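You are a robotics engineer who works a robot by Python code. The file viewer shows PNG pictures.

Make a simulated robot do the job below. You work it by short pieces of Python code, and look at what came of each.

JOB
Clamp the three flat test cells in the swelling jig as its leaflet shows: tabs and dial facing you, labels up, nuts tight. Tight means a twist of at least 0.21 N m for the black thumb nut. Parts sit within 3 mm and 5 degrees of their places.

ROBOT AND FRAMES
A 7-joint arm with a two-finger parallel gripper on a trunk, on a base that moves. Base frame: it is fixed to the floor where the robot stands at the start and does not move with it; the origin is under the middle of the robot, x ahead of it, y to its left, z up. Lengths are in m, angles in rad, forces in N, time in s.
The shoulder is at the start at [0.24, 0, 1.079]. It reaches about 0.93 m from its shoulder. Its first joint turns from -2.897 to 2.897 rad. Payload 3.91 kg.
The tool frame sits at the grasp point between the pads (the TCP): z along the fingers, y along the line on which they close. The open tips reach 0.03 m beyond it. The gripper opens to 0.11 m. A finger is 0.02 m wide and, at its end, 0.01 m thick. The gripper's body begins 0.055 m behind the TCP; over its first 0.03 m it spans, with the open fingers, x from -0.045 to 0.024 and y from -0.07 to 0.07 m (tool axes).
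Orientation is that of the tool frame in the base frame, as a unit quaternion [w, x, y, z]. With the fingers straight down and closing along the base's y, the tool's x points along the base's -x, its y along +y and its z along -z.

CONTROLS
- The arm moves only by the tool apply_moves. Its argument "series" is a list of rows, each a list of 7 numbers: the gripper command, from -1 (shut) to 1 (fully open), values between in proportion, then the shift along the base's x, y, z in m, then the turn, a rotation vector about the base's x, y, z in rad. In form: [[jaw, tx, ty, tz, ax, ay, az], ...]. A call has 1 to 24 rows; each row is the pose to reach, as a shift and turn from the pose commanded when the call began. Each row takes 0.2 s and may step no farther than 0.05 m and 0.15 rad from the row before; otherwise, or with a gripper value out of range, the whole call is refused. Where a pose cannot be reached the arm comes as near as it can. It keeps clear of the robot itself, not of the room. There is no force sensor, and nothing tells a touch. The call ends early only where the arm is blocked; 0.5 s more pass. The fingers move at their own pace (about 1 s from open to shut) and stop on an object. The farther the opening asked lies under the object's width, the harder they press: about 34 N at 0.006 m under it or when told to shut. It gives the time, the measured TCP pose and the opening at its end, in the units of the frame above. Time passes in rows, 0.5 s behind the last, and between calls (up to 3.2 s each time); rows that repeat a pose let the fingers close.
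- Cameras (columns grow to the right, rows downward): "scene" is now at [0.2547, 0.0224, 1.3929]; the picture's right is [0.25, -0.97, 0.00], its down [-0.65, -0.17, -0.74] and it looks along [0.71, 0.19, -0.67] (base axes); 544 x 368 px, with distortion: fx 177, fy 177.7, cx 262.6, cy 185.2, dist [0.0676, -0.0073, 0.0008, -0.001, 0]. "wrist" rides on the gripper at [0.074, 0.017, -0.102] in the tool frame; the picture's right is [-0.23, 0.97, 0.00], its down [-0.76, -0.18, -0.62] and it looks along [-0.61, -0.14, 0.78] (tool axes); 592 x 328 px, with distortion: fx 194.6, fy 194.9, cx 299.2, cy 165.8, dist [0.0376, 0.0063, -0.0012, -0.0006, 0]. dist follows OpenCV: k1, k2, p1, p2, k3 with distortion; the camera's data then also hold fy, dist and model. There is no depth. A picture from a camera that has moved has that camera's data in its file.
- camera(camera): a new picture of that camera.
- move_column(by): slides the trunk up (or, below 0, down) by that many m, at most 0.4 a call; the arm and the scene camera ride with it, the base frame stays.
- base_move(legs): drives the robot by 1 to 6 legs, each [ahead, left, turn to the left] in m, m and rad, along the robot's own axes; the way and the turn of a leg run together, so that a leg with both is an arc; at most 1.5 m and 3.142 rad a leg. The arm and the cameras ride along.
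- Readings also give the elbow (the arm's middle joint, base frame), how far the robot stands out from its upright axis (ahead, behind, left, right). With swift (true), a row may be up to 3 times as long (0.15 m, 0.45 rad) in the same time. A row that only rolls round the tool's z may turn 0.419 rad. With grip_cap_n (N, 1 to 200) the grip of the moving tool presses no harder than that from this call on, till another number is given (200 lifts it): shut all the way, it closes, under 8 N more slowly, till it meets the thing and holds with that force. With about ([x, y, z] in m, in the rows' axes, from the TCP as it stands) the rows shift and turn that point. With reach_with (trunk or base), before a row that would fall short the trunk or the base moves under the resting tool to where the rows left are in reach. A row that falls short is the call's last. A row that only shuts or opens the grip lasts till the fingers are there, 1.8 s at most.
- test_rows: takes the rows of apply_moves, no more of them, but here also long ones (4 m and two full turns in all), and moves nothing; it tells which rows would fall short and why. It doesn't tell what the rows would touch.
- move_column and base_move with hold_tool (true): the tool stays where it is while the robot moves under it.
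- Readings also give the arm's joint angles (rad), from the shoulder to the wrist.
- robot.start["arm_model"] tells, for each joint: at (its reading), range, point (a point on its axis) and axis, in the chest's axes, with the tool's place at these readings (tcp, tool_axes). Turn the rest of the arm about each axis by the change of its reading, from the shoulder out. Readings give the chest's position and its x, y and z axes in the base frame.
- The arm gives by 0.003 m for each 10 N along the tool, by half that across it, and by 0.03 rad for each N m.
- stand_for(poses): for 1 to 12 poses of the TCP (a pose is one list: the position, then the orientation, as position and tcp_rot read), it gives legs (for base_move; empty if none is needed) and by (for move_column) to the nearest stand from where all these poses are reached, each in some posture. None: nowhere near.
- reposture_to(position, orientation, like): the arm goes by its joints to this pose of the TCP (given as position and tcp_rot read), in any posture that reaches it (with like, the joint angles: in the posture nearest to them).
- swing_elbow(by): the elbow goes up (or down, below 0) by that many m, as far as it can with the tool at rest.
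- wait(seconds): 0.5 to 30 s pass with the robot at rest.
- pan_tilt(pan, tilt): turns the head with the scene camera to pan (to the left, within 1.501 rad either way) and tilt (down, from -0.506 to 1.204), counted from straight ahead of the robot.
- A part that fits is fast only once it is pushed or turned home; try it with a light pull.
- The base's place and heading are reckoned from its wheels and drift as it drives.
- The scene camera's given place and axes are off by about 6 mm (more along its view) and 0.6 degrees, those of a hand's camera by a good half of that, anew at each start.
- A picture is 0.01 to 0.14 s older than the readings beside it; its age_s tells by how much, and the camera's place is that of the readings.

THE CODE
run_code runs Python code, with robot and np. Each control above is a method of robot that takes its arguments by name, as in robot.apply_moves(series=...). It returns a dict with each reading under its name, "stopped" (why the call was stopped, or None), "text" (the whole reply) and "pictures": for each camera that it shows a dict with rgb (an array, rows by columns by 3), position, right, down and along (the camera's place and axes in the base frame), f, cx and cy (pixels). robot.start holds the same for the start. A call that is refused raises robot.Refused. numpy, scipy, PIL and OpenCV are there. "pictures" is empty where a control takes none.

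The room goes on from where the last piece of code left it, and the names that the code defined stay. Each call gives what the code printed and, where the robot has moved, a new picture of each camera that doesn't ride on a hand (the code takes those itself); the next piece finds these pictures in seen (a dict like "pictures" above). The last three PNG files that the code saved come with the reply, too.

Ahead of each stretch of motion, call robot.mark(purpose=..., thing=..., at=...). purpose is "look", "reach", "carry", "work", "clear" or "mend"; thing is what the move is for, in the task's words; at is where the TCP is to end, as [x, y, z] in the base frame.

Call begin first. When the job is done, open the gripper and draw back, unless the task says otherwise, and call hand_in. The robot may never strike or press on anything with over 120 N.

Request:
begin()

```text
The code runs in /workdir/runs/start0.
time: 0.0
position: [0.5162, -0.3116, 1.1437]
tcp_rot: [0.0, -0.001, 1.0, 0.0]
gripper_width: 0.1101
joint angles: [-0.145, 1.901, 1.093, 1.827, 1.105, 1.916, 1.295]
elbow: [0.5758, 0.019, 1.2074]
trunk travel left (down, up): [-0.594, 0.088]
robot x, y, heading: [-0.0001, 0.0006, 0.0]
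stands out: [0.646, 0.34, 0.34, 0.382]
chest position: [0.1409, -0.0001, 1.0796]
chest axes: [[1.0, 0.0, 0.0], [0.0, 1.0, 0.0], [0.0, 0.0, 1.0]]
head pan, tilt: [0.258, 0.74]
at 0 s; pictures: scene
```

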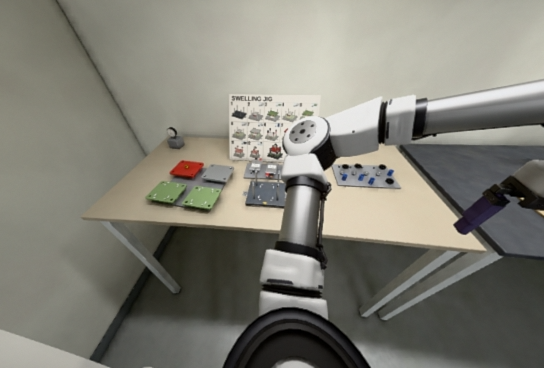

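```python
import numpy as np, cv2, json
from PIL import Image
print({k:v for k,v in robot.start.items() if k not in('pictures','text')})
def save(p,name,scale=2,crop=None):
    im=p['rgb']
    if crop is not None:
        x0,y0,x1,y1=crop; im=im[y0:y1,x0:x1]
    im=cv2.resize(np.asarray(im,dtype=np.uint8),None,fx=scale,fy=scale,interpolation=cv2.INTER_CUBIC)
    Image.fromarray(im).save(name)
r=robot.camera(camera='scene'); s0=r['pictures']['scene']
print({k:v for k,v in s0.items() if k!='rgb'})
r=robot.camera(camera='wrist'); w0=r['pictures']['wrist']
print({k:v for k,v in w0.items() if k!='rgb'})
save(s0,'s.png',4,(130,80,420,230)); save(w0,'w.png',2)
```

```text
{'stopped': None, 'time': 0.0, 'position': [0.5162, -0.3116, 1.1437], 'tcp_rot': [0.0, -0.001, 1.0, 0.0], 'gripper_width': 0.1101, 'joint angles': [-0.145, 1.901, 1.093, 1.827, 1.105, 1.916, 1.295], 'elbow': [0.5758, 0.019, 1.2074], 'trunk travel left (down, up)': [-0.594, 0.088], 'robot x, y, heading': [-0.0001, 0.0006, 0.0], 'stands out': [0.646, 0.34, 0.34, 0.382], 'chest position': [0.1409, -0.0001, 1.0796], 'chest axes': [[1.0, 0.0, 0.0], [0.0, 1.0, 0.0], [0.0, 0.0, 1.0]], 'head pan, tilt': [0.258, 0.74], 'arm_model': {'at': [-0.14416, 1.90031, 1.09223, 1.82649, 1.10392, 1.91707, 1.29521], 'range': [[-2.86234, 2.86234], [-1.15192, 2.16421], [-2.56563, 2.56563], [0.03491, 2.56563], [-2.86234, 2.86234], [-2.00713, 2.00713], [-3.00197, 3.00197]], 'point': [[0.1, 0.0, 0.1], [0.1, 0.0, 0.0], [0.2011, 0.0147, 0.0349], [0.4364, 0.0172, 0.1318], [0.4387, -0.0904, 0.1859], [0.376, -0.312, 0.2691], [0.376, -0.312, 0.1991]], 'axis': [[0.0, 0.0, -1.0], [0.1437, -0.9896, 0.0], [0.9364, 0.136, 0.3235], [0.3504, -0.4145, -0.8399], [-0.2561, -0.905, 0.3398], [0.9622, -0.2723, 0.0], [-0.0001, -0.0004, -1.0]], 'slides': [False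, False, False, False, False, False, False], 'tcp': [0.376, -0.312, 0.0641], 'tool_axes': [[-1.0, 0.0002, 0.0001], [0.0002, 1.0, -0.0004], [-0.0001, -0.0004, -1.0]]}}
{'position': array([0.2547, 0.0224, 1.3929]), 'right': array([ 0.2549, -0.967 ,  0.    ]), 'down': array([-0.6526, -0.1721, -0.7379]), 'along': array([ 0.7136,  0.1881, -0.6749]), 'f': 177.0, 'cx': 262.6, 'cy': 185.2, 'fy': 177.7, 'dist': array([ 0.0676, -0.0073,  0.0008, -0.001 ,  0.    ]), 'model': 'radial', 'age_s': 0.042}
{'position': array([ 0.4408, -0.2969,  1.2451]), 'right': array([ 2.284e-01,  9.736e-01, -4.000e-04]), 'down': array([ 0.7617, -0.1784,  0.6228]), 'along': array([ 0.6063, -0.1425, -0.7824]), 'f': 194.6, 'cx': 299.2, 'cy': 165.8, 'fy': 194.9, 'dist': array([ 0.0376,  0.0063, -0.0012, -0.0006,  0.    ]), 'model': 'radial', 'age_s': 0.046}
at 0 s; pictures: s.png, w.png
```

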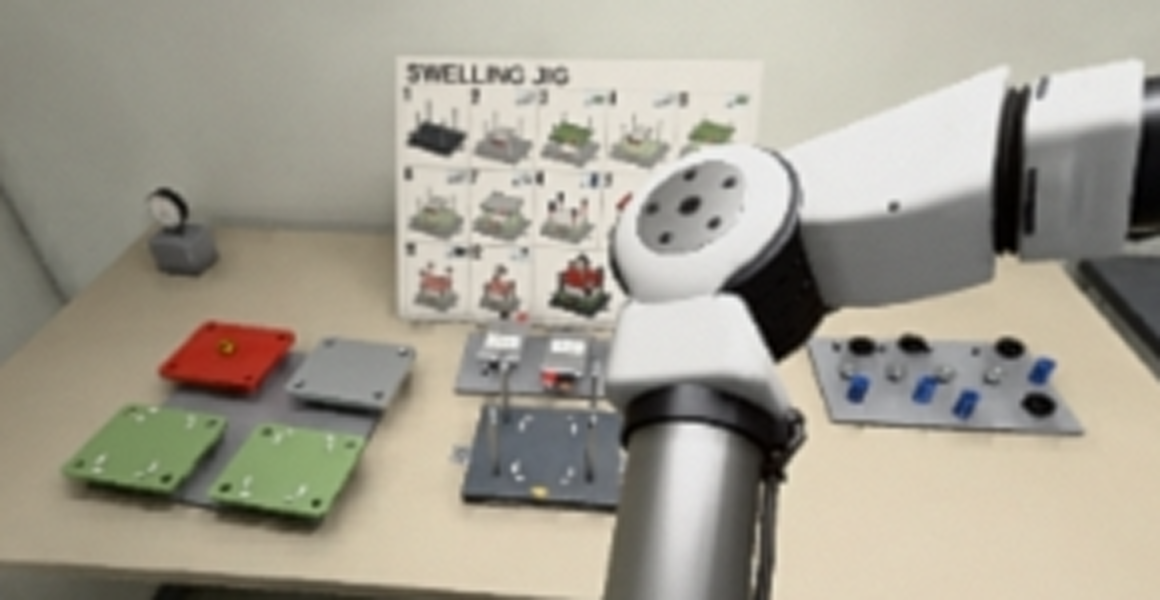

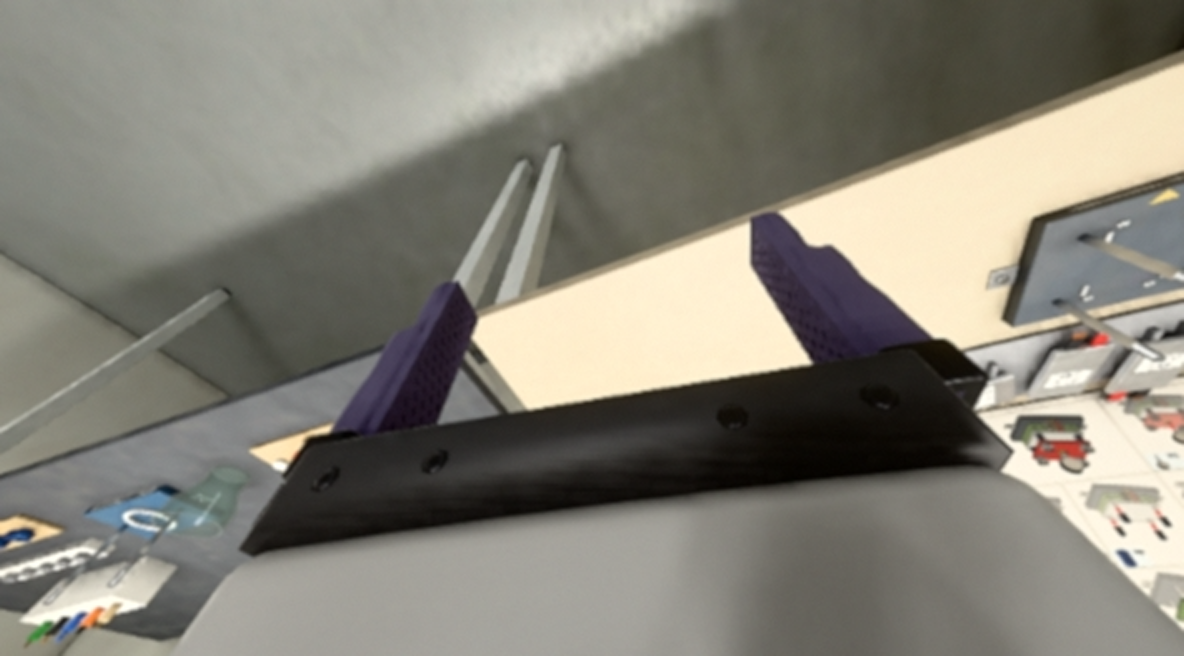

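```python
from scipy.spatial.transform import Rotation as Rot
def KD(p): return np.array([[p['f'],0,p['cx']],[0,p.get('fy',p['f']),p['cy']],[0,0,1.]]),np.array(p['dist'],float)
def Rc(p):
    M=np.array([p['right'],p['down'],p['along']],float).T
    U,_,V=np.linalg.svd(M); return U@V
def ray(p,u,v):
    K,D=KD(p); n=cv2.undistortPointsIter(np.array([[[u,v]]],float),K,D,None,None,(3,50,1e-9))[0,0]
    d=Rc(p)@np.array([n[0],n[1],1]); return np.array(p['position'],float),d/np.linalg.norm(d)
def onz(p,u,v,z):
    o,d=ray(p,u,v); return o+d*(z-o[2])/d[2]
def proj(p,P):
    P=np.atleast_2d(np.array(P,float)); K,D=KD(p)
    c=(P-np.array(p['position']))@Rc(p)
    return cv2.projectPoints(c,np.zeros(3),np.zeros(3),K,D)[0][:,0]
def tri(obs):
    A=np.zeros((3,3));b=np.zeros(3);rs=[]
    for p,u,v in obs:
        o,d=ray(p,u,v);M=np.eye(3)-np.outer(d,d);A+=M;b+=M@o;rs.append((o,M))
    X=np.linalg.solve(A,b); return X,[round(float(np.linalg.norm(M@(X-o))),4) for o,M in rs]
np.set_printoptions(precision=4,suppress=True,linewidth=150)
X,e=tri([(s0,265,203),(w0,582.5,98.5)]);print(X,e)
z=X[2]-0.012
for n,(u,v) in dict(tl=(83,217),tr=(490,252),tbl=(165,137),tbr=(396,146),leafl=(229.5,160),dial=(176,147),red=(187,168),grey=(218,173),g1=(166,191),g2=(202,197),tray1=(337,185),tray2=(400,188),cell1=(255,168),cell2=(271,170)).items():
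    print(n,onz(s0,u,v,z))
def avg(cam,n=6):
    ps=[robot.camera(camera=cam)['pictures'][cam] for i in range(n)]
    p=dict(ps[-1]); p['rgb']=np.mean([q['rgb'].astype(float) for q in ps],0).round().astype(np.uint8); return p
s0a=avg('scene')
save(s0a,'s.png',10,(222,88,328,168))
save(s0a,'s2.png',10,(322,150,412,200))
save(s0a,'s3.png',8,(140,120,290,215))
```

```text
[0.6754 0.1243 0.9066] [0.0019, 0.0019]
tl [0.4791 0.6986 0.8946]
tr [ 0.6783 -0.5233  0.8946]
tbl [1.0339 0.8064 0.8946]
tbr [ 1.2554 -0.44    0.8946]
leafl [0.9169 0.3651 0.8946]
dial [0.9546 0.6835 0.8946]
red [0.806  0.5271 0.8946]
grey [0.8087 0.3753 0.8946]
g1 [0.6518 0.5217 0.8946]
g2 [0.6571 0.3701 0.8946]
tray1 [ 0.8613 -0.1358  0.8946]
tray2 [ 0.9053 -0.3705  0.8946]
cell1 [0.8869 0.2257 0.8946]
cell2 [0.8912 0.1502 0.8946]
at 0 s; pictures: s.png, s2.png, s3.png
```

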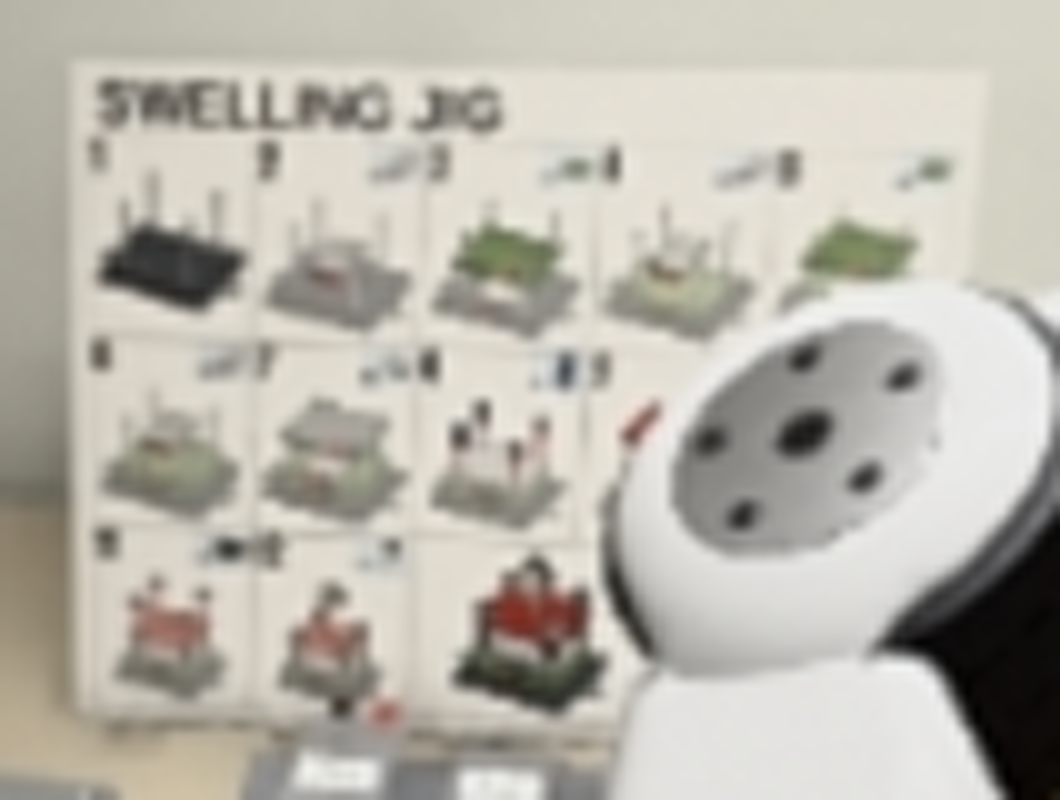

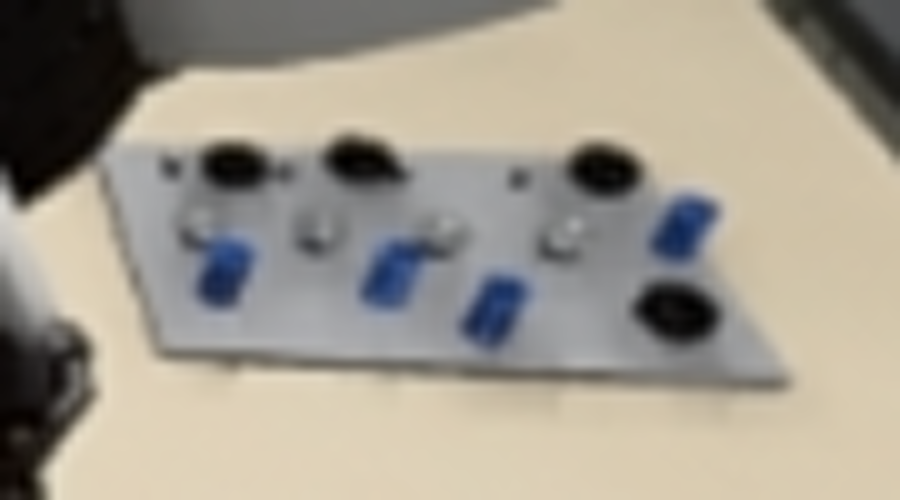

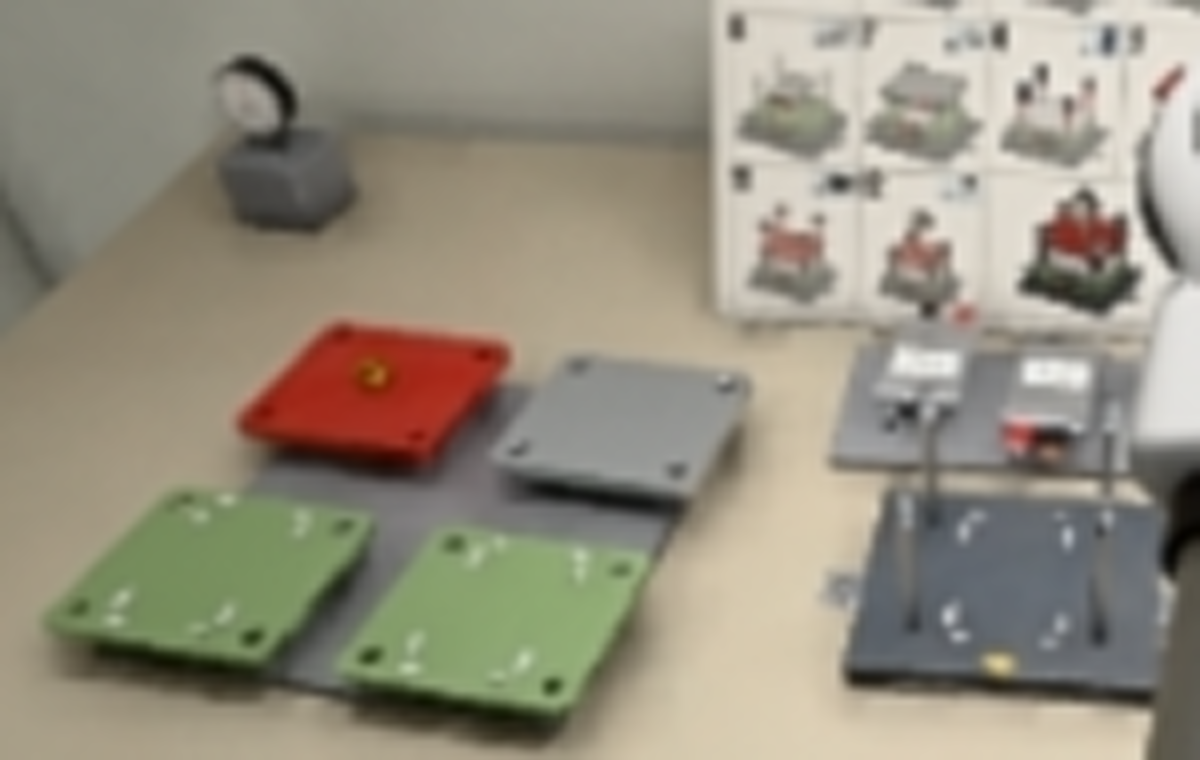

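```python
robot.mark(purpose='look',thing='room for the base and the parts at the left',at=[0.5162,-0.3116,1.1437])
r=robot.pan_tilt(pan=0.85,tilt=0.85); print(r['text'])
s1=avg('scene',4); save(s1,'s.png',2)
```

```text
time: 1.4
position: [0.5162, -0.3116, 1.1437]
tcp_rot: [0.0, -0.001, 1.0, 0.0]
gripper_width: 0.1101
joint angles: [-0.145, 1.901, 1.093, 1.827, 1.105, 1.916, 1.295]
elbow: [0.5758, 0.019, 1.2074]
trunk travel left (down, up): [-0.594, 0.088]
robot x, y, heading: [-0.0001, 0.0006, 0.0]
stands out: [0.646, 0.34, 0.34, 0.382]
chest position: [0.1409, -0.0001, 1.0796]
chest axes: [[1.0, 0.0, 0.0], [0.0, 1.0, 0.0], [0.0, 0.0, 1.0]]
head pan, tilt: [0.85, 0.848]
at 1 s; pictures: scene, s.png
```

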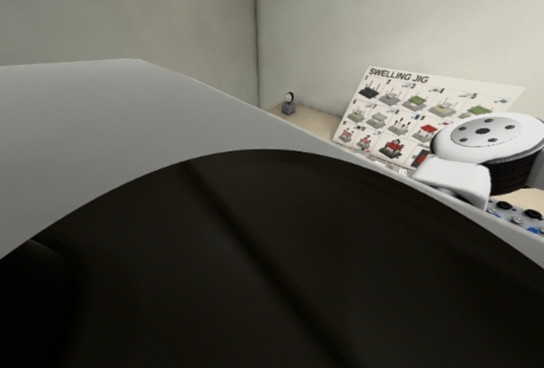

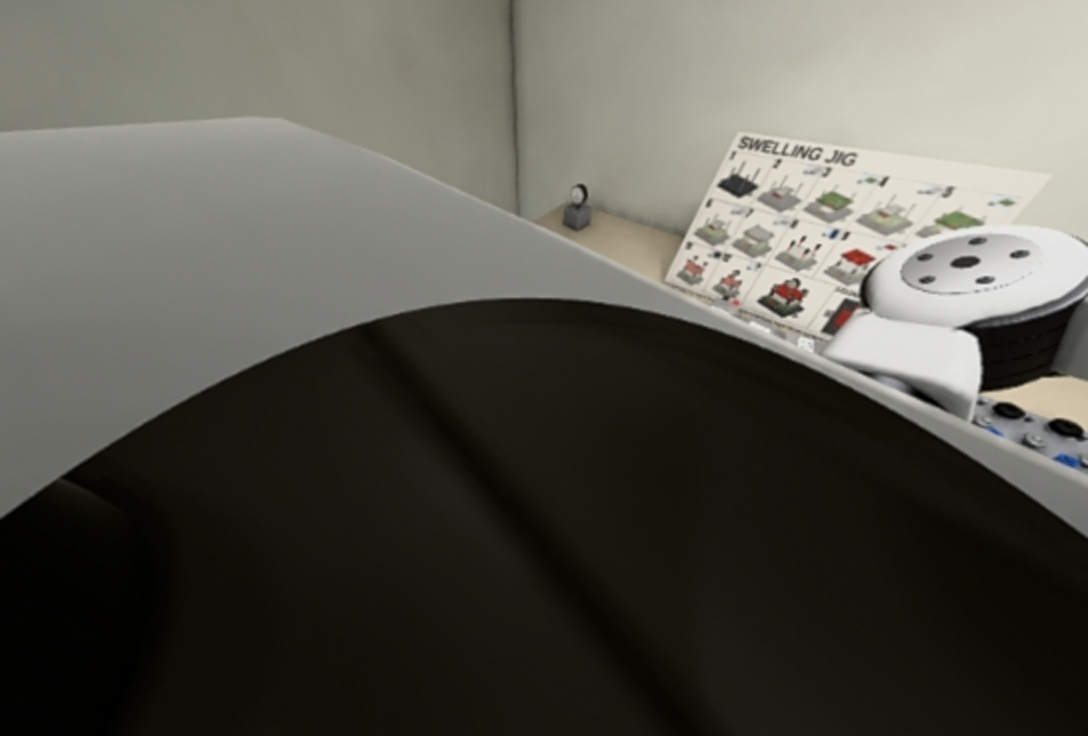

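```python
def c8(u,v): return (140+u/8-0.44,120+v/8-0.44)
P=[onz(s0a,*c8(*q),0.9066) for q in [(915,628),(1098,638),(934,522),(846,672),(885,490),(998,664)]]
print(np.array(P)); print(np.linalg.norm(P[0]-P[1]),np.linalg.norm(P[0]-P[2]),np.linalg.norm(P[3]-P[4]))
for z in (0.92,0.94):
  for nm,qs in dict(g2c=[(335,665),(570,715),(652,553),(443,526)],g2h=[(371,655),(552,685),(622,569),(455,543)],grey=[(490,462),(692,494),(754,375),(568,353)],greyh=[(519,450),(677,470),(727,383),(579,366)],red=[(238,425),(432,455),(512,345),(330,322)]).items():
    P=np.array([onz(s0a,*c8(*q),z) for q in qs]); print(z,nm,P.mean(0),[round(np.linalg.norm(P[i]-P[(i+1)%4]),4) for i in range(4)])
AM=robot.start['arm_model']
Q0=np.array(AM['at']);PT=np.array(AM['point']);AX=np.array(AM['axis']);AX/=np.linalg.norm(AX,axis=1)[:,None];RNG=np.array(AM['range'])
def fk(q):
    R=np.eye(3);t=np.zeros(3);pts=[];axs=[]
    for i in range(7):
        pts.append(R@PT[i]+t);axs.append(R@AX[i])
        Ri=Rot.from_rotvec(AX[i]*(q[i]-Q0[i])).as_matrix()
        t=t+R@(PT[i]-Ri@PT[i]);R=R@Ri
    return R@np.array(AM['tcp'])+t,R@np.array(AM['tool_axes']).T,np.array(pts),np.array(axs)
print(fk(np.zeros(7)))
save(s1,'s.png',6,(325,58,530,190))
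```

```text
[[0.6913 0.1713 0.9066]
 [0.7071 0.0866 0.9066]
 [0.7646 0.1833 0.9066]
 [0.6571 0.1938 0.9066]
 [0.7818 0.215  0.9066]
 [0.6794 0.1278 0.9066]]
0.08609482619774453 0.07422760979801606 0.12654739056864037
0.92 g2c [0.6421 0.3544 0.92  ] [np.float64(0.1123), np.float64(0.1018), np.float64(0.1064), np.float64(0.0928)]
0.92 g2h [0.6419 0.3546 0.92  ] [np.float64(0.0853), np.float64(0.0743), np.float64(0.0852), np.float64(0.0743)]
0.92 grey [0.7878 0.361  0.92  ] [np.float64(0.1099), np.float64(0.1022), np.float64(0.1089), np.float64(0.0976)]
0.92 greyh [0.7896 0.3624 0.92  ] [np.float64(0.0856), np.float64(0.0759), np.float64(0.0857), np.float64(0.0753)]
0.92 red [0.7805 0.503  0.92  ] [np.float64(0.1092), np.float64(0.0991), np.float64(0.1103), np.float64(0.0962)]
0.94 g2c [0.6257 0.3403 0.94  ] [np.float64(0.1076), np.float64(0.0975), np.float64(0.1019), np.float64(0.0889)]
0.94 g2h [0.6256 0.3405 0.94  ] [np.float64(0.0817), np.float64(0.0711), np.float64(0.0816), np.float64(0.0712)]
0.94 grey [0.7652 0.3467 0.94  ] [np.float64(0.1052), np.float64(0.0979), np.float64(0.1043), np.float64(0.0935)]
0.94 greyh [0.767 0.348 0.94 ] [np.float64(0.082), np.float64(0.0727), np.float64(0.0821), np.float64(0.0721)]
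0.94 red [0.7583 0.4827 0.94  ] [np.float64(0.1046), np.float64(0.0949), np.float64(0.1056), np.float64(0.0921)]
(array([ 0.1   ,  0.0001, -0.925 ]), array([[-1.    , -0.    , -0.    ],
       [-0.    ,  1.    ,  0.0001],
       [ 0.    ,  0.0001, -1.    ]]), array([[ 0.1   ,  0.    ,  0.1   ],
       [ 0.1   ,  0.    ,  0.    ],
       [ 0.1   ,  0.    , -0.108 ],
       [ 0.1352,  0.    , -0.36  ],
       [ 0.0999,  0.    , -0.4752],
       [ 0.0999,  0.0001, -0.72  ],
       [ 0.1   ,  0.0001, -0.79  ]]), array([[ 0.    ,  0.    , -1.    ],
       [ 0.    , -1.    ,  0.    ],
       [-0.0001,  0.    , -1.    ],
       [ 0.0001, -1.    , -0.0001],
       [-0.    ,  0.0001, -1.    ],
       [ 0.    , -1.    , -0.0001],
       [-0.    ,  0.0001, -1.    ]]))
at 1 s; pictures: s.png
```

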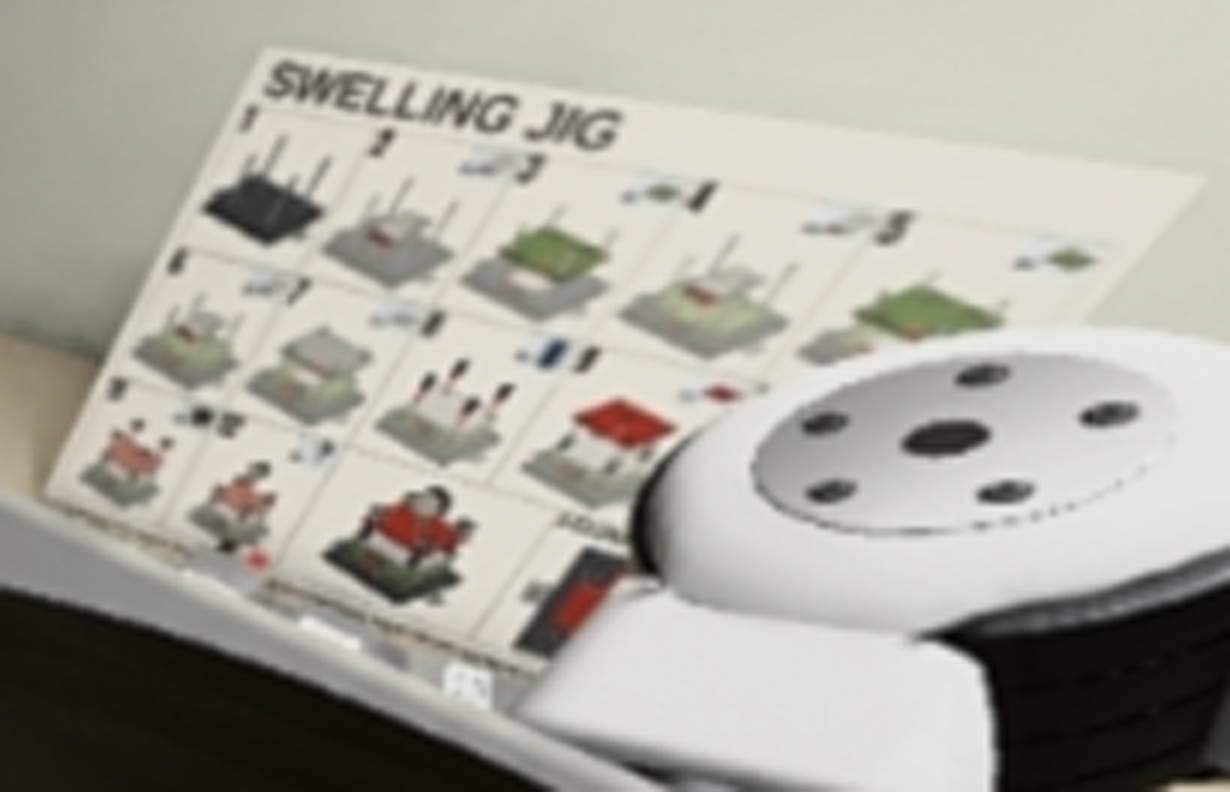

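```python
from scipy.optimize import least_squares
TH=np.radians(9.5)
Uv=np.array([np.cos(TH),np.sin(TH),0]);Vv=np.array([-np.sin(TH),np.cos(TH),0]);Zv=np.array([0,0,1.])
def W(u,v,z): return u*Uv+v*Vv+z*Zv
def T(p): p=np.array(p); return np.array([p@Uv,p@Vv,p[2]]) if p.ndim==1 else np.stack([p@Uv,p@Vv,p[:,2]],1)
RD=np.diag([-1.,1,-1])
def Rz(a): return Rot.from_rotvec([0,0,a]).as_matrix()
def Ry(a): return Rot.from_rotvec([0,a,0]).as_matrix()
def Rx(a): return Rot.from_rotvec([a,0,0]).as_matrix()
def ik(p,R,q0,w=0.02):
    mid=RNG.mean(1);half=(RNG[:,1]-RNG[:,0])/2
    def f(q):
        t,Rr,_,_=fk(q)
        return np.r_[(t-p)*10,Rot.from_matrix(Rr@R.T).as_rotvec()*2,w*((q-mid)/half)**5]
    s=least_squares(f,np.clip(q0,RNG[:,0]+1e-3,RNG[:,1]-1e-3),bounds=(RNG[:,0],RNG[:,1]),max_nfev=60)
    return s.x,np.linalg.norm(s.fun[:6])
tg=dict(jig=(0.748,0.014,0.93),jighi=(0.748,0.014,1.10),frontpost=(0.71,0.05,1.03),cell=(0.89,0.08,0.92),g1=(0.69,0.39,0.93),g1hi=(0.69,0.39,1.05),red=(0.853,0.37,0.93),tray=(0.93,-0.47,0.91),dial=(1.04,0.52,0.97))
for bu in (0.08,0.14,0.19):
  print('base u',bu)
  for n,t in tg.items():
    p=np.array([t[0]-bu-0.1409,t[1],t[2]-1.16])
    q,e=ik(p,RD,np.array([-0.8,1.9,1.1,1.8,1.1,1.7,0.6]))
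    print('  ',n,q.round(2),round(e,3))
```

```text
base u 0.08
   jig [-1.06  1.64  1.68  2.07  1.56  1.44  2.14] 0.0
   jighi [-1.07  1.83  1.35  1.99  1.24  1.66  2.18] 0.0
   frontpost [-1.23  1.75  1.45  2.17  1.35  1.56  2.2 ] 0.0
   cell [-0.88  1.6   1.7   1.5   1.53  1.45  2.53] 0.0
   g1 [-1.64  1.64  1.69  1.71  1.57  1.44  3.  ] 0.181
   g1hi [-1.62  1.58  1.33  1.68  1.57  1.8   3.  ] 0.201
   red [-1.21  1.6   1.69  1.25  1.57  1.44  3.  ] 0.267
   tray [0.56 1.51 1.56 0.2  1.61 1.39 2.38] 0.331
   dial [-0.87  1.66  1.93  0.64  1.57  1.03  3.  ] 1.465
base u 0.14
   jig [-1.16  1.65  1.68  2.27  1.58  1.43  2.04] 0.0
   jighi [-1.19  1.83  1.28  2.18  1.19  1.65  2.09] 0.0
   frontpost [-1.36  1.75  1.4   2.35  1.33  1.56  2.13] 0.0
   cell [-1.02  1.62  1.7   1.75  1.55  1.44  2.42] 0.0
   g1 [-1.8   1.67  1.71  1.87  1.57  1.42  3.  ] 0.194
   g1hi [-1.76  1.53  1.29  1.83  1.57  1.86  3.  ] 0.209
   red [-1.37  1.6   1.67  1.44  1.57  1.47  3.  ] 0.169
   tray [0.59 1.51 1.59 0.24 1.57 1.51 2.31] 0.007
   dial [-0.97  1.68  1.89  0.76  1.57  1.13  3.  ] 1.236
base u 0.19
   jig [-1.25  1.65  1.69  2.43  1.6   1.43  1.97] 0.0
   jighi [-1.28  1.83  1.21  2.33  1.14  1.65  2.03] 0.0
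   frontpost [-1.46  1.75  1.36  2.5   1.29  1.55  2.08] 0.0
   cell [-1.13  1.63  1.7   1.93  1.56  1.43  2.34] 0.0
   g1 [-1.92  1.71  1.74  1.98  1.57  1.38  3.  ] 0.234
   g1hi [-1.88  1.48  1.25  1.93  1.57  1.91  3.  ] 0.248
   red [-1.5   1.6   1.67  1.6   1.57  1.47  3.  ] 0.119
   tray [0.34 1.56 1.7  0.83 1.5  1.47 1.97] 0.0
   dial [-1.07  1.7   1.86  0.88  1.57  1.2   3.  ] 1.079
at 1 s; pictures: none, as the robot has not moved
```

```python
robot.mark(purpose='reach',thing='the swelling jig',at=[0.70,-0.20,1.19])
r=robot.pan_tilt(pan=0.0,tilt=0.85)
r=robot.base_move(legs=[[0.14,0.01,0.166]]); print(r['text'])
r=robot.move_column(by=0.05); print(r['text'])
s2=avg('scene',4); save(s2,'s.png',4,(120,60,440,260))
w1=avg('wrist',4); save(w1,'w.png',2)
```

```text
time: 4.6
position: [0.6991, -0.2008, 1.1434]
tcp_rot: [-0.001, -0.083, 0.997, -0.001]
gripper_width: 0.1101
joint angles: [-0.145, 1.901, 1.093, 1.827, 1.105, 1.916, 1.295]
elbow: [0.7023, 0.1343, 1.2089]
trunk travel left (down, up): [-0.594, 0.088]
robot x, y, heading: [0.1414, 0.0208, 0.166]
stands out: [0.647, 0.34, 0.34, 0.382]
chest position: [0.2764, 0.0444, 1.0783]
chest axes: [[0.9862, 0.1654, -0.0004], [-0.1654, 0.9862, 0.0001], [0.0004, 0.0, 1.0]]
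head pan, tilt: [0.0, 0.848]
time: 5.8
position: [0.7004, -0.2014, 1.1924]
tcp_rot: [-0.001, -0.083, 0.997, -0.001]
gripper_width: 0.1101
joint angles: [-0.145, 1.901, 1.093, 1.826, 1.103, 1.916, 1.295]
elbow: [0.7025, 0.1332, 1.2596]
trunk travel left (down, up): [-0.644, 0.038]
robot x, y, heading: [0.1419, 0.0209, 0.166]
stands out: [0.646, 0.34, 0.34, 0.382]
chest position: [0.2773, 0.0431, 1.1288]
chest axes: [[0.9862, 0.1656, -0.0003], [-0.1656, 0.9862, 0.0], [0.0003, 0.0, 1.0]]
head pan, tilt: [0.0, 0.848]
at 6 s; pictures: scene, s.png, w.png
```

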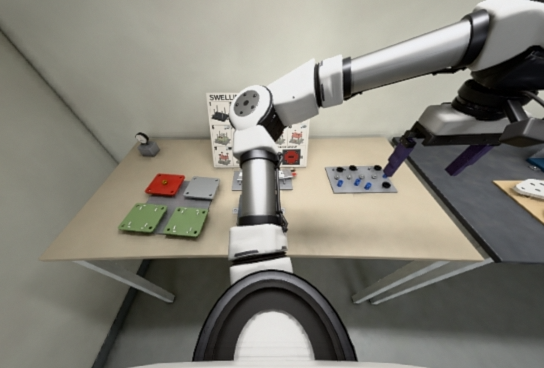

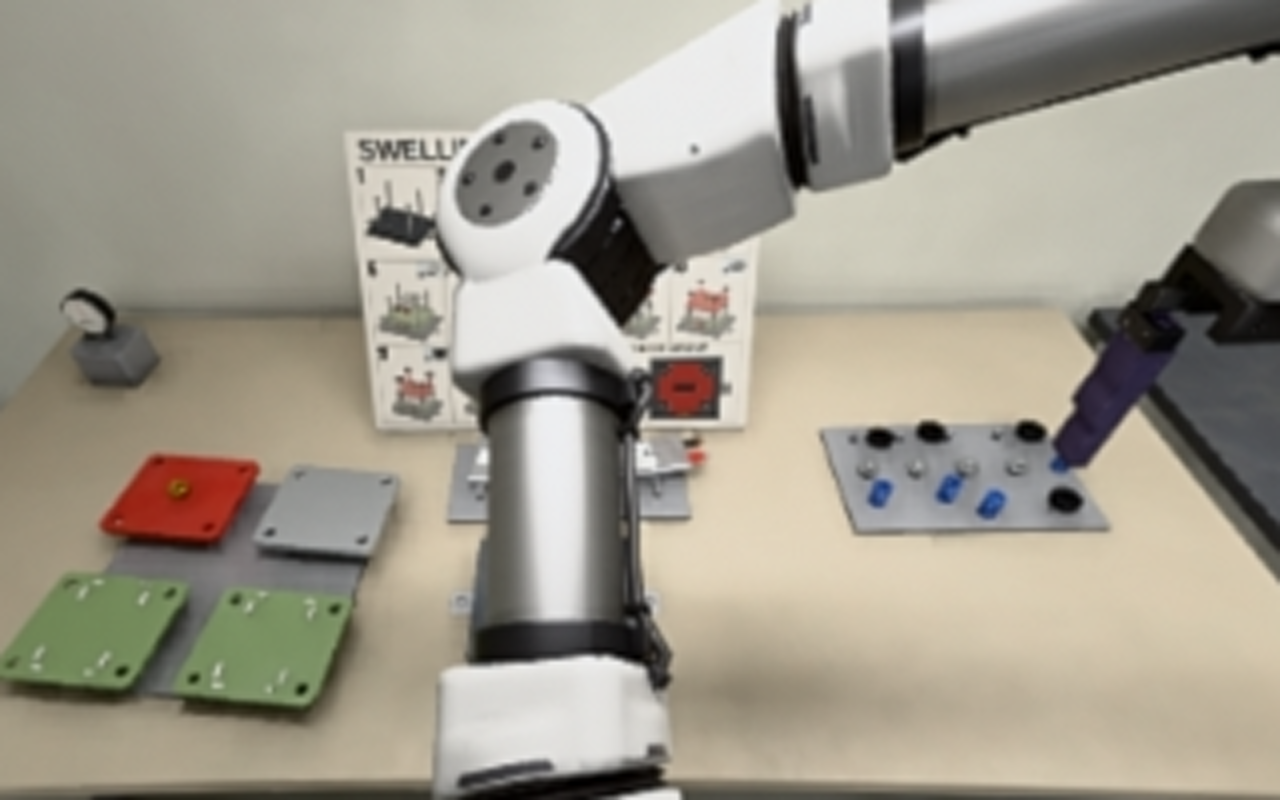

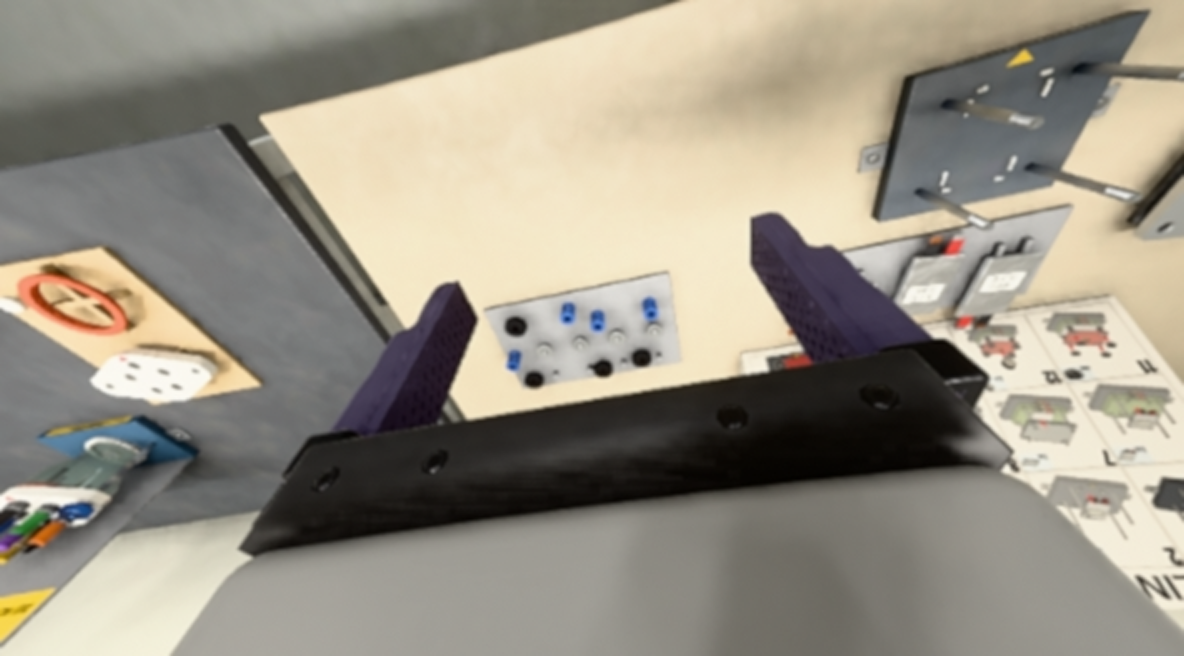

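```python
def h2(u,v): return (u/2-0.25,v/2-0.25)
def c4(u,v): return (120+u/4-0.375,60+v/4-0.375)
for n,o in dict(tri=[(s0a,*c8(998,664)),(w1,*h2(1021,59)),(w0,*h2(1165,197))],
  FRb=[(s0a,*c8(1098,638)),(w1,*h2(950,104)),(w0,*h2(1085,238))],
  FRt=[(s0a,*c8(1106,510)),(w1,*h2(1040,122))],
  BRt=[(s0a,*c8(1112,400)),(w1,*h2(988,223)),(w0,*h2(1160,356))],
  lBL=[(s0a,229.5,159.3),(s2,*c4(374,430)),(w1,*h2(1113,296))],
  lTL=[(s0a,229,94),(s2,*c4(344,132))],
  lBR=[(s2,*c4(746,428)),(w1,*h2(742,352))],
  trFL=[(s2,*c4(854,531)),(w1,*h2(668,272))],
  trFR=[(s2,*c4(1109,528)),(w1,*h2(486,309))],
  ctFL=[(s2,*c4(447,520)),(w1,*h2(1072,205))]).items():
    X,e=tri(o);print(n,T(X),e)
def Rq(q): return Rot.from_quat([q[1],q[2],q[3],q[0]]).as_matrix()
def qR(R): q=Rot.from_matrix(R).as_quat(); return [q[3],q[0],q[1],q[2]]
S={'p':np.array(r['position']),'R':Rq(r['tcp_rot']),'j':1.0,'r':r}
def ori(yaw=0,tilt=0,roll=0):  # degrees in the table frame; tilt leans the fingers toward -x of the tool
    return Rz(TH+np.radians(yaw))@Ry(-np.radians(tilt))@Rx(np.radians(roll))@RD
def jw(w): return float(np.clip(w/0.11*2-1,-1,1))
def rv(R): return Rot.from_matrix(R).as_rotvec()
def plan(wps,vmax=0.04,wmax=0.13,blend=0.03,ease=2):
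    # wps: (pos in table frame, R, jaw); flowing path through them
    P=[S['p']]+[W(*w[0]) for w in wps];R=[S['R']]+[w[1] for w in wps];J=[S['j']]+[w[2] for w in wps]
    ps=[P[0]];Rs=[R[0]];js=[J[0]]
    for i in range(1,len(P)):
        d=rv(R[i]@R[i-1].T)
        if len(wps[i-1])>3: d=np.array(wps[i-1][3],float)
        vm=vmax[i-1] if hasattr(vmax,'__len__') else vmax
        roll=np.linalg.norm(d)>1e-6 and abs(d@R[i-1][:,2])/np.linalg.norm(d)>0.9999 and np.linalg.norm(P[i]-P[i-1])<1e-6
        n=max(np.linalg.norm(P[i]-P[i-1])/vm,np.linalg.norm(d)/wmax,0.3); m=int(np.ceil(n*20))
        for k in range(1,m+1):
            s=k/m;ps.append(P[i-1]+s*(P[i]-P[i-1]));Rs.append(Rot.from_rotvec(d*s).as_matrix()@R[i-1]);js.append(J[i-1]+s*(J[i]-J[i-1]))
    ps=np.array(ps);N=len(ps)-1
    if blend and len(P)>2:
        h=int(blend/0.03*12);q=ps.copy()
        for k in range(N+1):
            hh=min(h,k,N-k);q[k]=ps[k-hh:k+hh+1].mean(0)
        ps=q
    n=int(np.ceil(N/20))+(1 if ease else 0)
    if ease and n>=3:
        v=np.ones(n);v[0]=0.55;v[-1]=0.45
    else: v=np.ones(n)
    idx=np.round(np.cumsum(v)/v.sum()*N).astype(int)
    return [(ps[k],Rs[k],js[k]) for k in idx]
def rows(seq,p0,R0): return [[float(np.clip(j,-1,1))]+list(map(float,p-p0))+list(map(float,rv(R@R0.T))) for p,R,j in seq]
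def status(r):
    p=np.array(r['position']);R=Rq(r['tcp_rot'])
    print('t',r['time'],'T',T(p),'err mm',((T(p)-T(S['p']))*1000).round(1),'rot',np.degrees(rv(R@S['R'].T)).round(2),'w',r['gripper_width'],'q',r['joint angles'],'stop',r['stopped'])
def run(seq,**kw):
    while seq:
        n=min(24,len(seq))
        while np.max([np.linalg.norm(rv(s[1]@S['R'].T)) for s in seq[:n]])>3.0: n-=1
        part,seq=seq[:n],seq[n:]
        r=robot.apply_moves(series=rows(part,S['p'],S['R']),**kw)
        S.update(p=part[-1][0].copy(),R=part[-1][1].copy(),j=part[-1][2],r=r)
        if r['stopped']:
            status(r);print(r['text']);S.update(p=np.array(r['position']),R=Rq(r['tcp_rot']));raise RuntimeError('stopped')
    status(r);return r
def go(wps,vmax=0.04,wmax=0.13,blend=0.03,**kw): return run(plan(wps,vmax,wmax,blend),**kw)
def test(wps):
    seq=[(W(*w[0]),w[1],w[2]) for w in wps]
    print(robot.test_rows(series=rows(seq,S['p'],S['R']))['text'])
def mark(pu,th,t): robot.mark(purpose=pu,thing=th,at=[float(x) for x in W(*t)])
print(T(S['p']))
test([((0.82,0.0,1.10),ori(0,52),1)])
```

```text
tri [0.691  0.0156 0.9044] [0.0022, 0.0034, 0.0043]
FRb [ 0.7081 -0.0291  0.9083] [0.0026, 0.0046, 0.0051]
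FRt [ 0.707  -0.0291  0.9938] [0.0026, 0.0026]
BRt [ 0.7796 -0.0298  0.9903] [0.0031, 0.002, 0.0045]
lBL [0.9719 0.2141 0.8959] [0.0041, 0.0032, 0.0018]
lTL [1.1077 0.2121 1.149 ] [0.0026, 0.0026]
lBR [ 0.9607 -0.1896  0.9074] [0.0018, 0.0018]
trFL [ 0.8201 -0.2698  0.9044] [0.0022, 0.0022]
trFR [ 0.8055 -0.48    0.9293] [0.0016, 0.0016]
ctFL [0.8408 0.1217 0.898 ] [0.0002, 0.0002]
[ 0.6576 -0.3142  1.1924]
every row is in reach
at 6 s; pictures: scene
```

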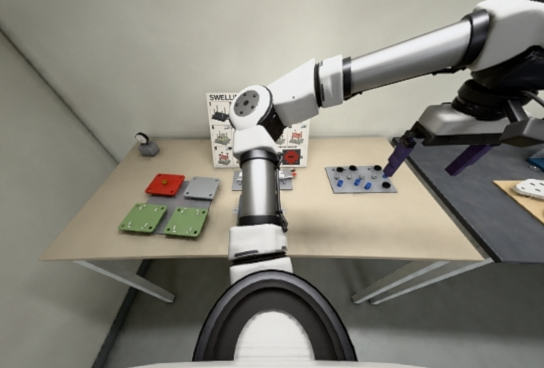

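```python
mark('look','the leaflet, on the way to the first cell',(0.89,0.0,1.11))
go([((0.89,0.0,1.11),ori(0,38),1.0)])
w2=avg('wrist',6)
def savew(p,name,scale=2,crop=None):
    q=dict(p);im=p['rgb']
    if crop is not None: x0,y0,x1,y1=crop; im=im[y0:y1,x0:x1]
    q['rgb']=np.ascontiguousarray(im[::-1,::-1]); save(q,name,scale)
savew(w2,'w.png',2)
def rect(p,O,ex,ey,wd,ht,res,interp=cv2.INTER_CUBIC):
    xs=(np.arange(int(wd/res))+0.5)*res;ys=(np.arange(int(ht/res))+0.5)*res
    X,Y=np.meshgrid(xs,ys);P=O+X[...,None]*ex+Y[...,None]*ey
    K,D=KD(p);c=(P.reshape(-1,3)-np.array(p['position']))@Rc(p)
    x=c[:,0]/c[:,2];y=c[:,1]/c[:,2];r2=x*x+y*y;k=1+D[0]*r2+D[1]*r2*r2
    xd=x*k+2*D[2]*x*y+D[3]*(r2+2*x*x);yd=y*k+D[2]*(r2+2*y*y)+2*D[3]*x*y
    u=K[0,0]*xd+K[0,2];v=K[1,1]*yd+K[1,2];u[c[:,2]<=0]=-99
    return cv2.remap(p['rgb'],u.reshape(X.shape).astype(np.float32),v.reshape(X.shape).astype(np.float32),interp)
LO=W(1.108,0.212,1.149);ld=W(0.97,0.212,0.896)-LO;ld/=np.linalg.norm(ld)
Image.fromarray(rect(w2,LO+0.02*Vv-0.01*ld,-Vv,ld,0.45,0.32,0.0003)).save('l.png')
```

```text
t 8.9 T [0.8876 0.0018 1.1104] err mm [-2.4  1.8  0.4] rot [ 0.04  0.19 -0.14] w 0.1101 q [-1.072, 1.648, 1.21, 2.142, 1.888, 1.51, 2.087] stop None
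at 9 s; pictures: scene, w.png, l.png
```

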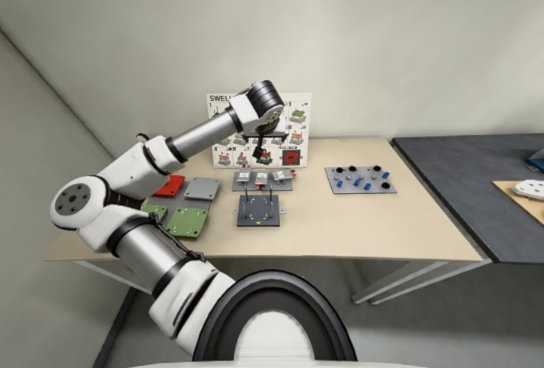

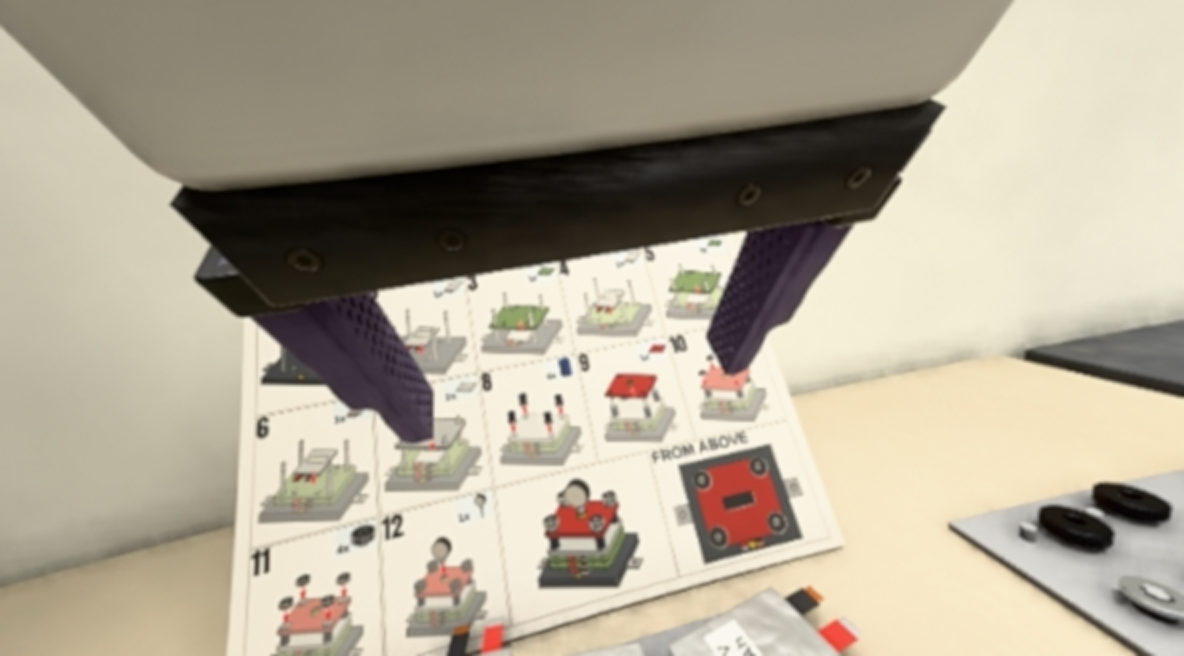

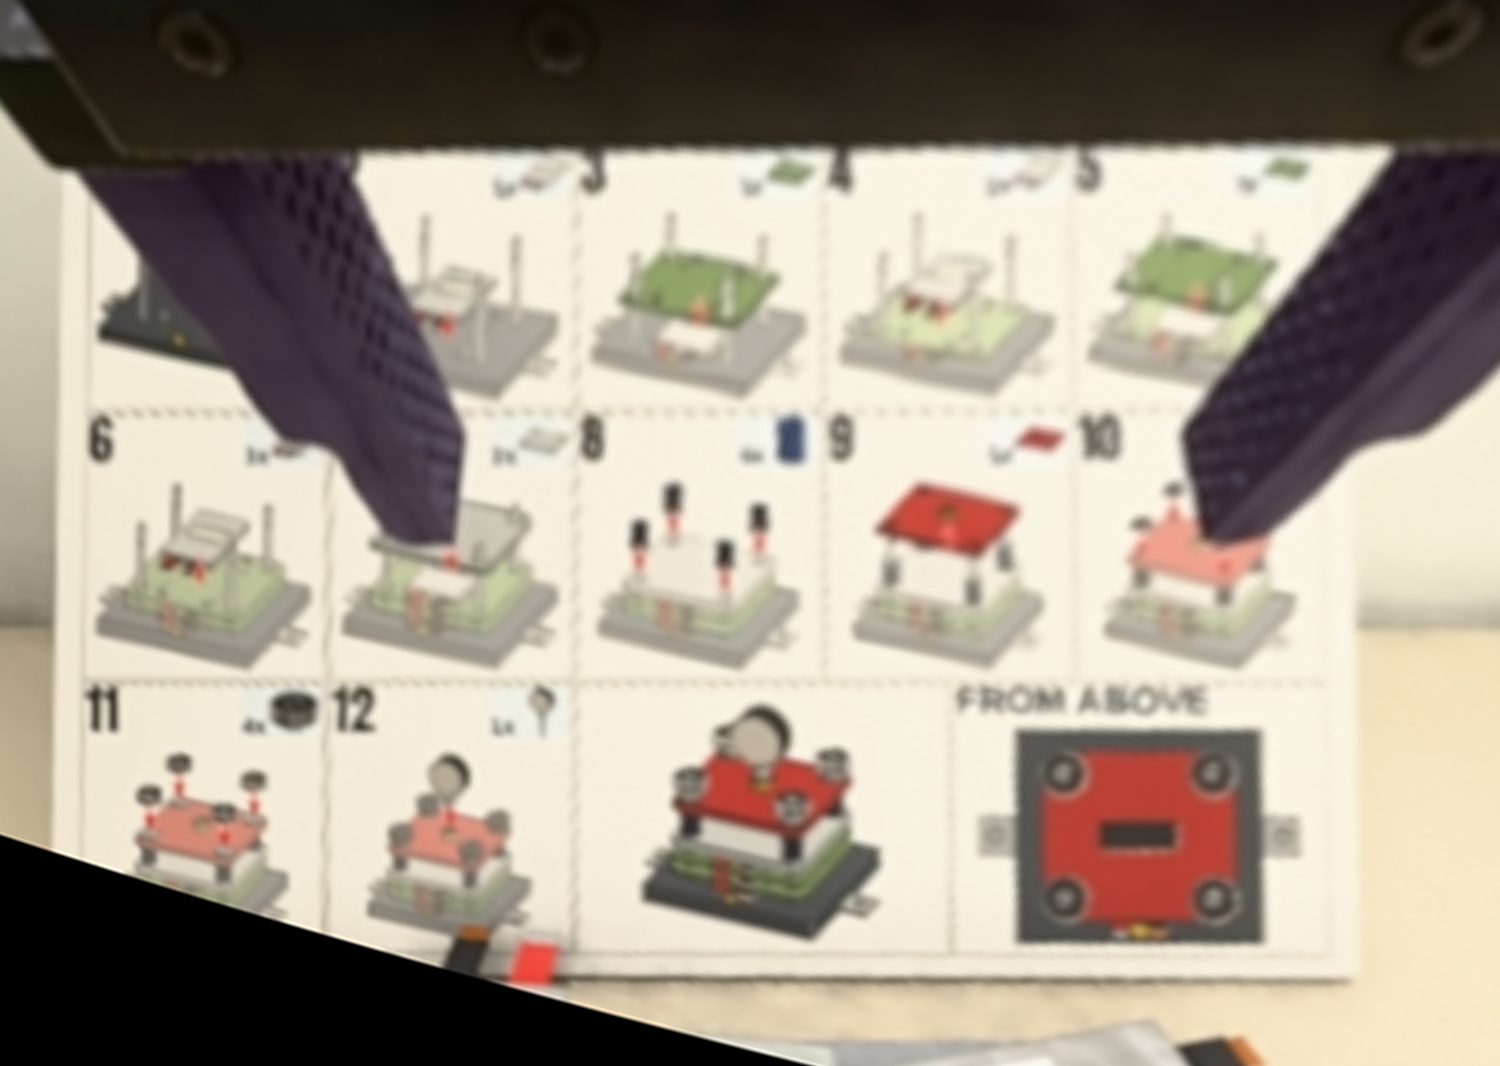

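```python
s3=avg('scene',8); save(s3,'s.png',12,(220,160,310,235))
r=robot.camera(camera='wrist'); print(r['text']); print(T(r['position']) if 'position' in r else None)
def top(p,u0,u1,v0,v1,z,res,name=None,grid=0.01):
    im=rect(p,W(u1,v1,z),-Vv,-Uv,v1-v0,u1-u0,res).copy()
    if grid:
        for u in np.arange(np.ceil(u0/grid)*grid,u1,grid):
            y=int((u1-u)/res);cv2.line(im,(0,y),(8,y),(255,0,0),1);cv2.putText(im,'%d'%round(u*1000),(10,y+4),0,0.4,(255,0,0),1)
        for v in np.arange(np.ceil(v0/grid)*grid,v1,grid):
            x=int((v1-v)/res);cv2.line(im,(x,0),(x,8),(255,0,0),1);cv2.putText(im,'%d'%round(v*1000),(x-12,20),0,0.4,(255,0,0),1)
    if name: Image.fromarray(im).save(name)
    return im
top(s3,0.66,0.98,-0.16,0.16,0.92,0.0003,'t.png',0.02)
savew(w2,'w.png',6,(160,0,400,120))
```

```text
taken
None
at 9 s; pictures: s.png, t.png, w.png
```

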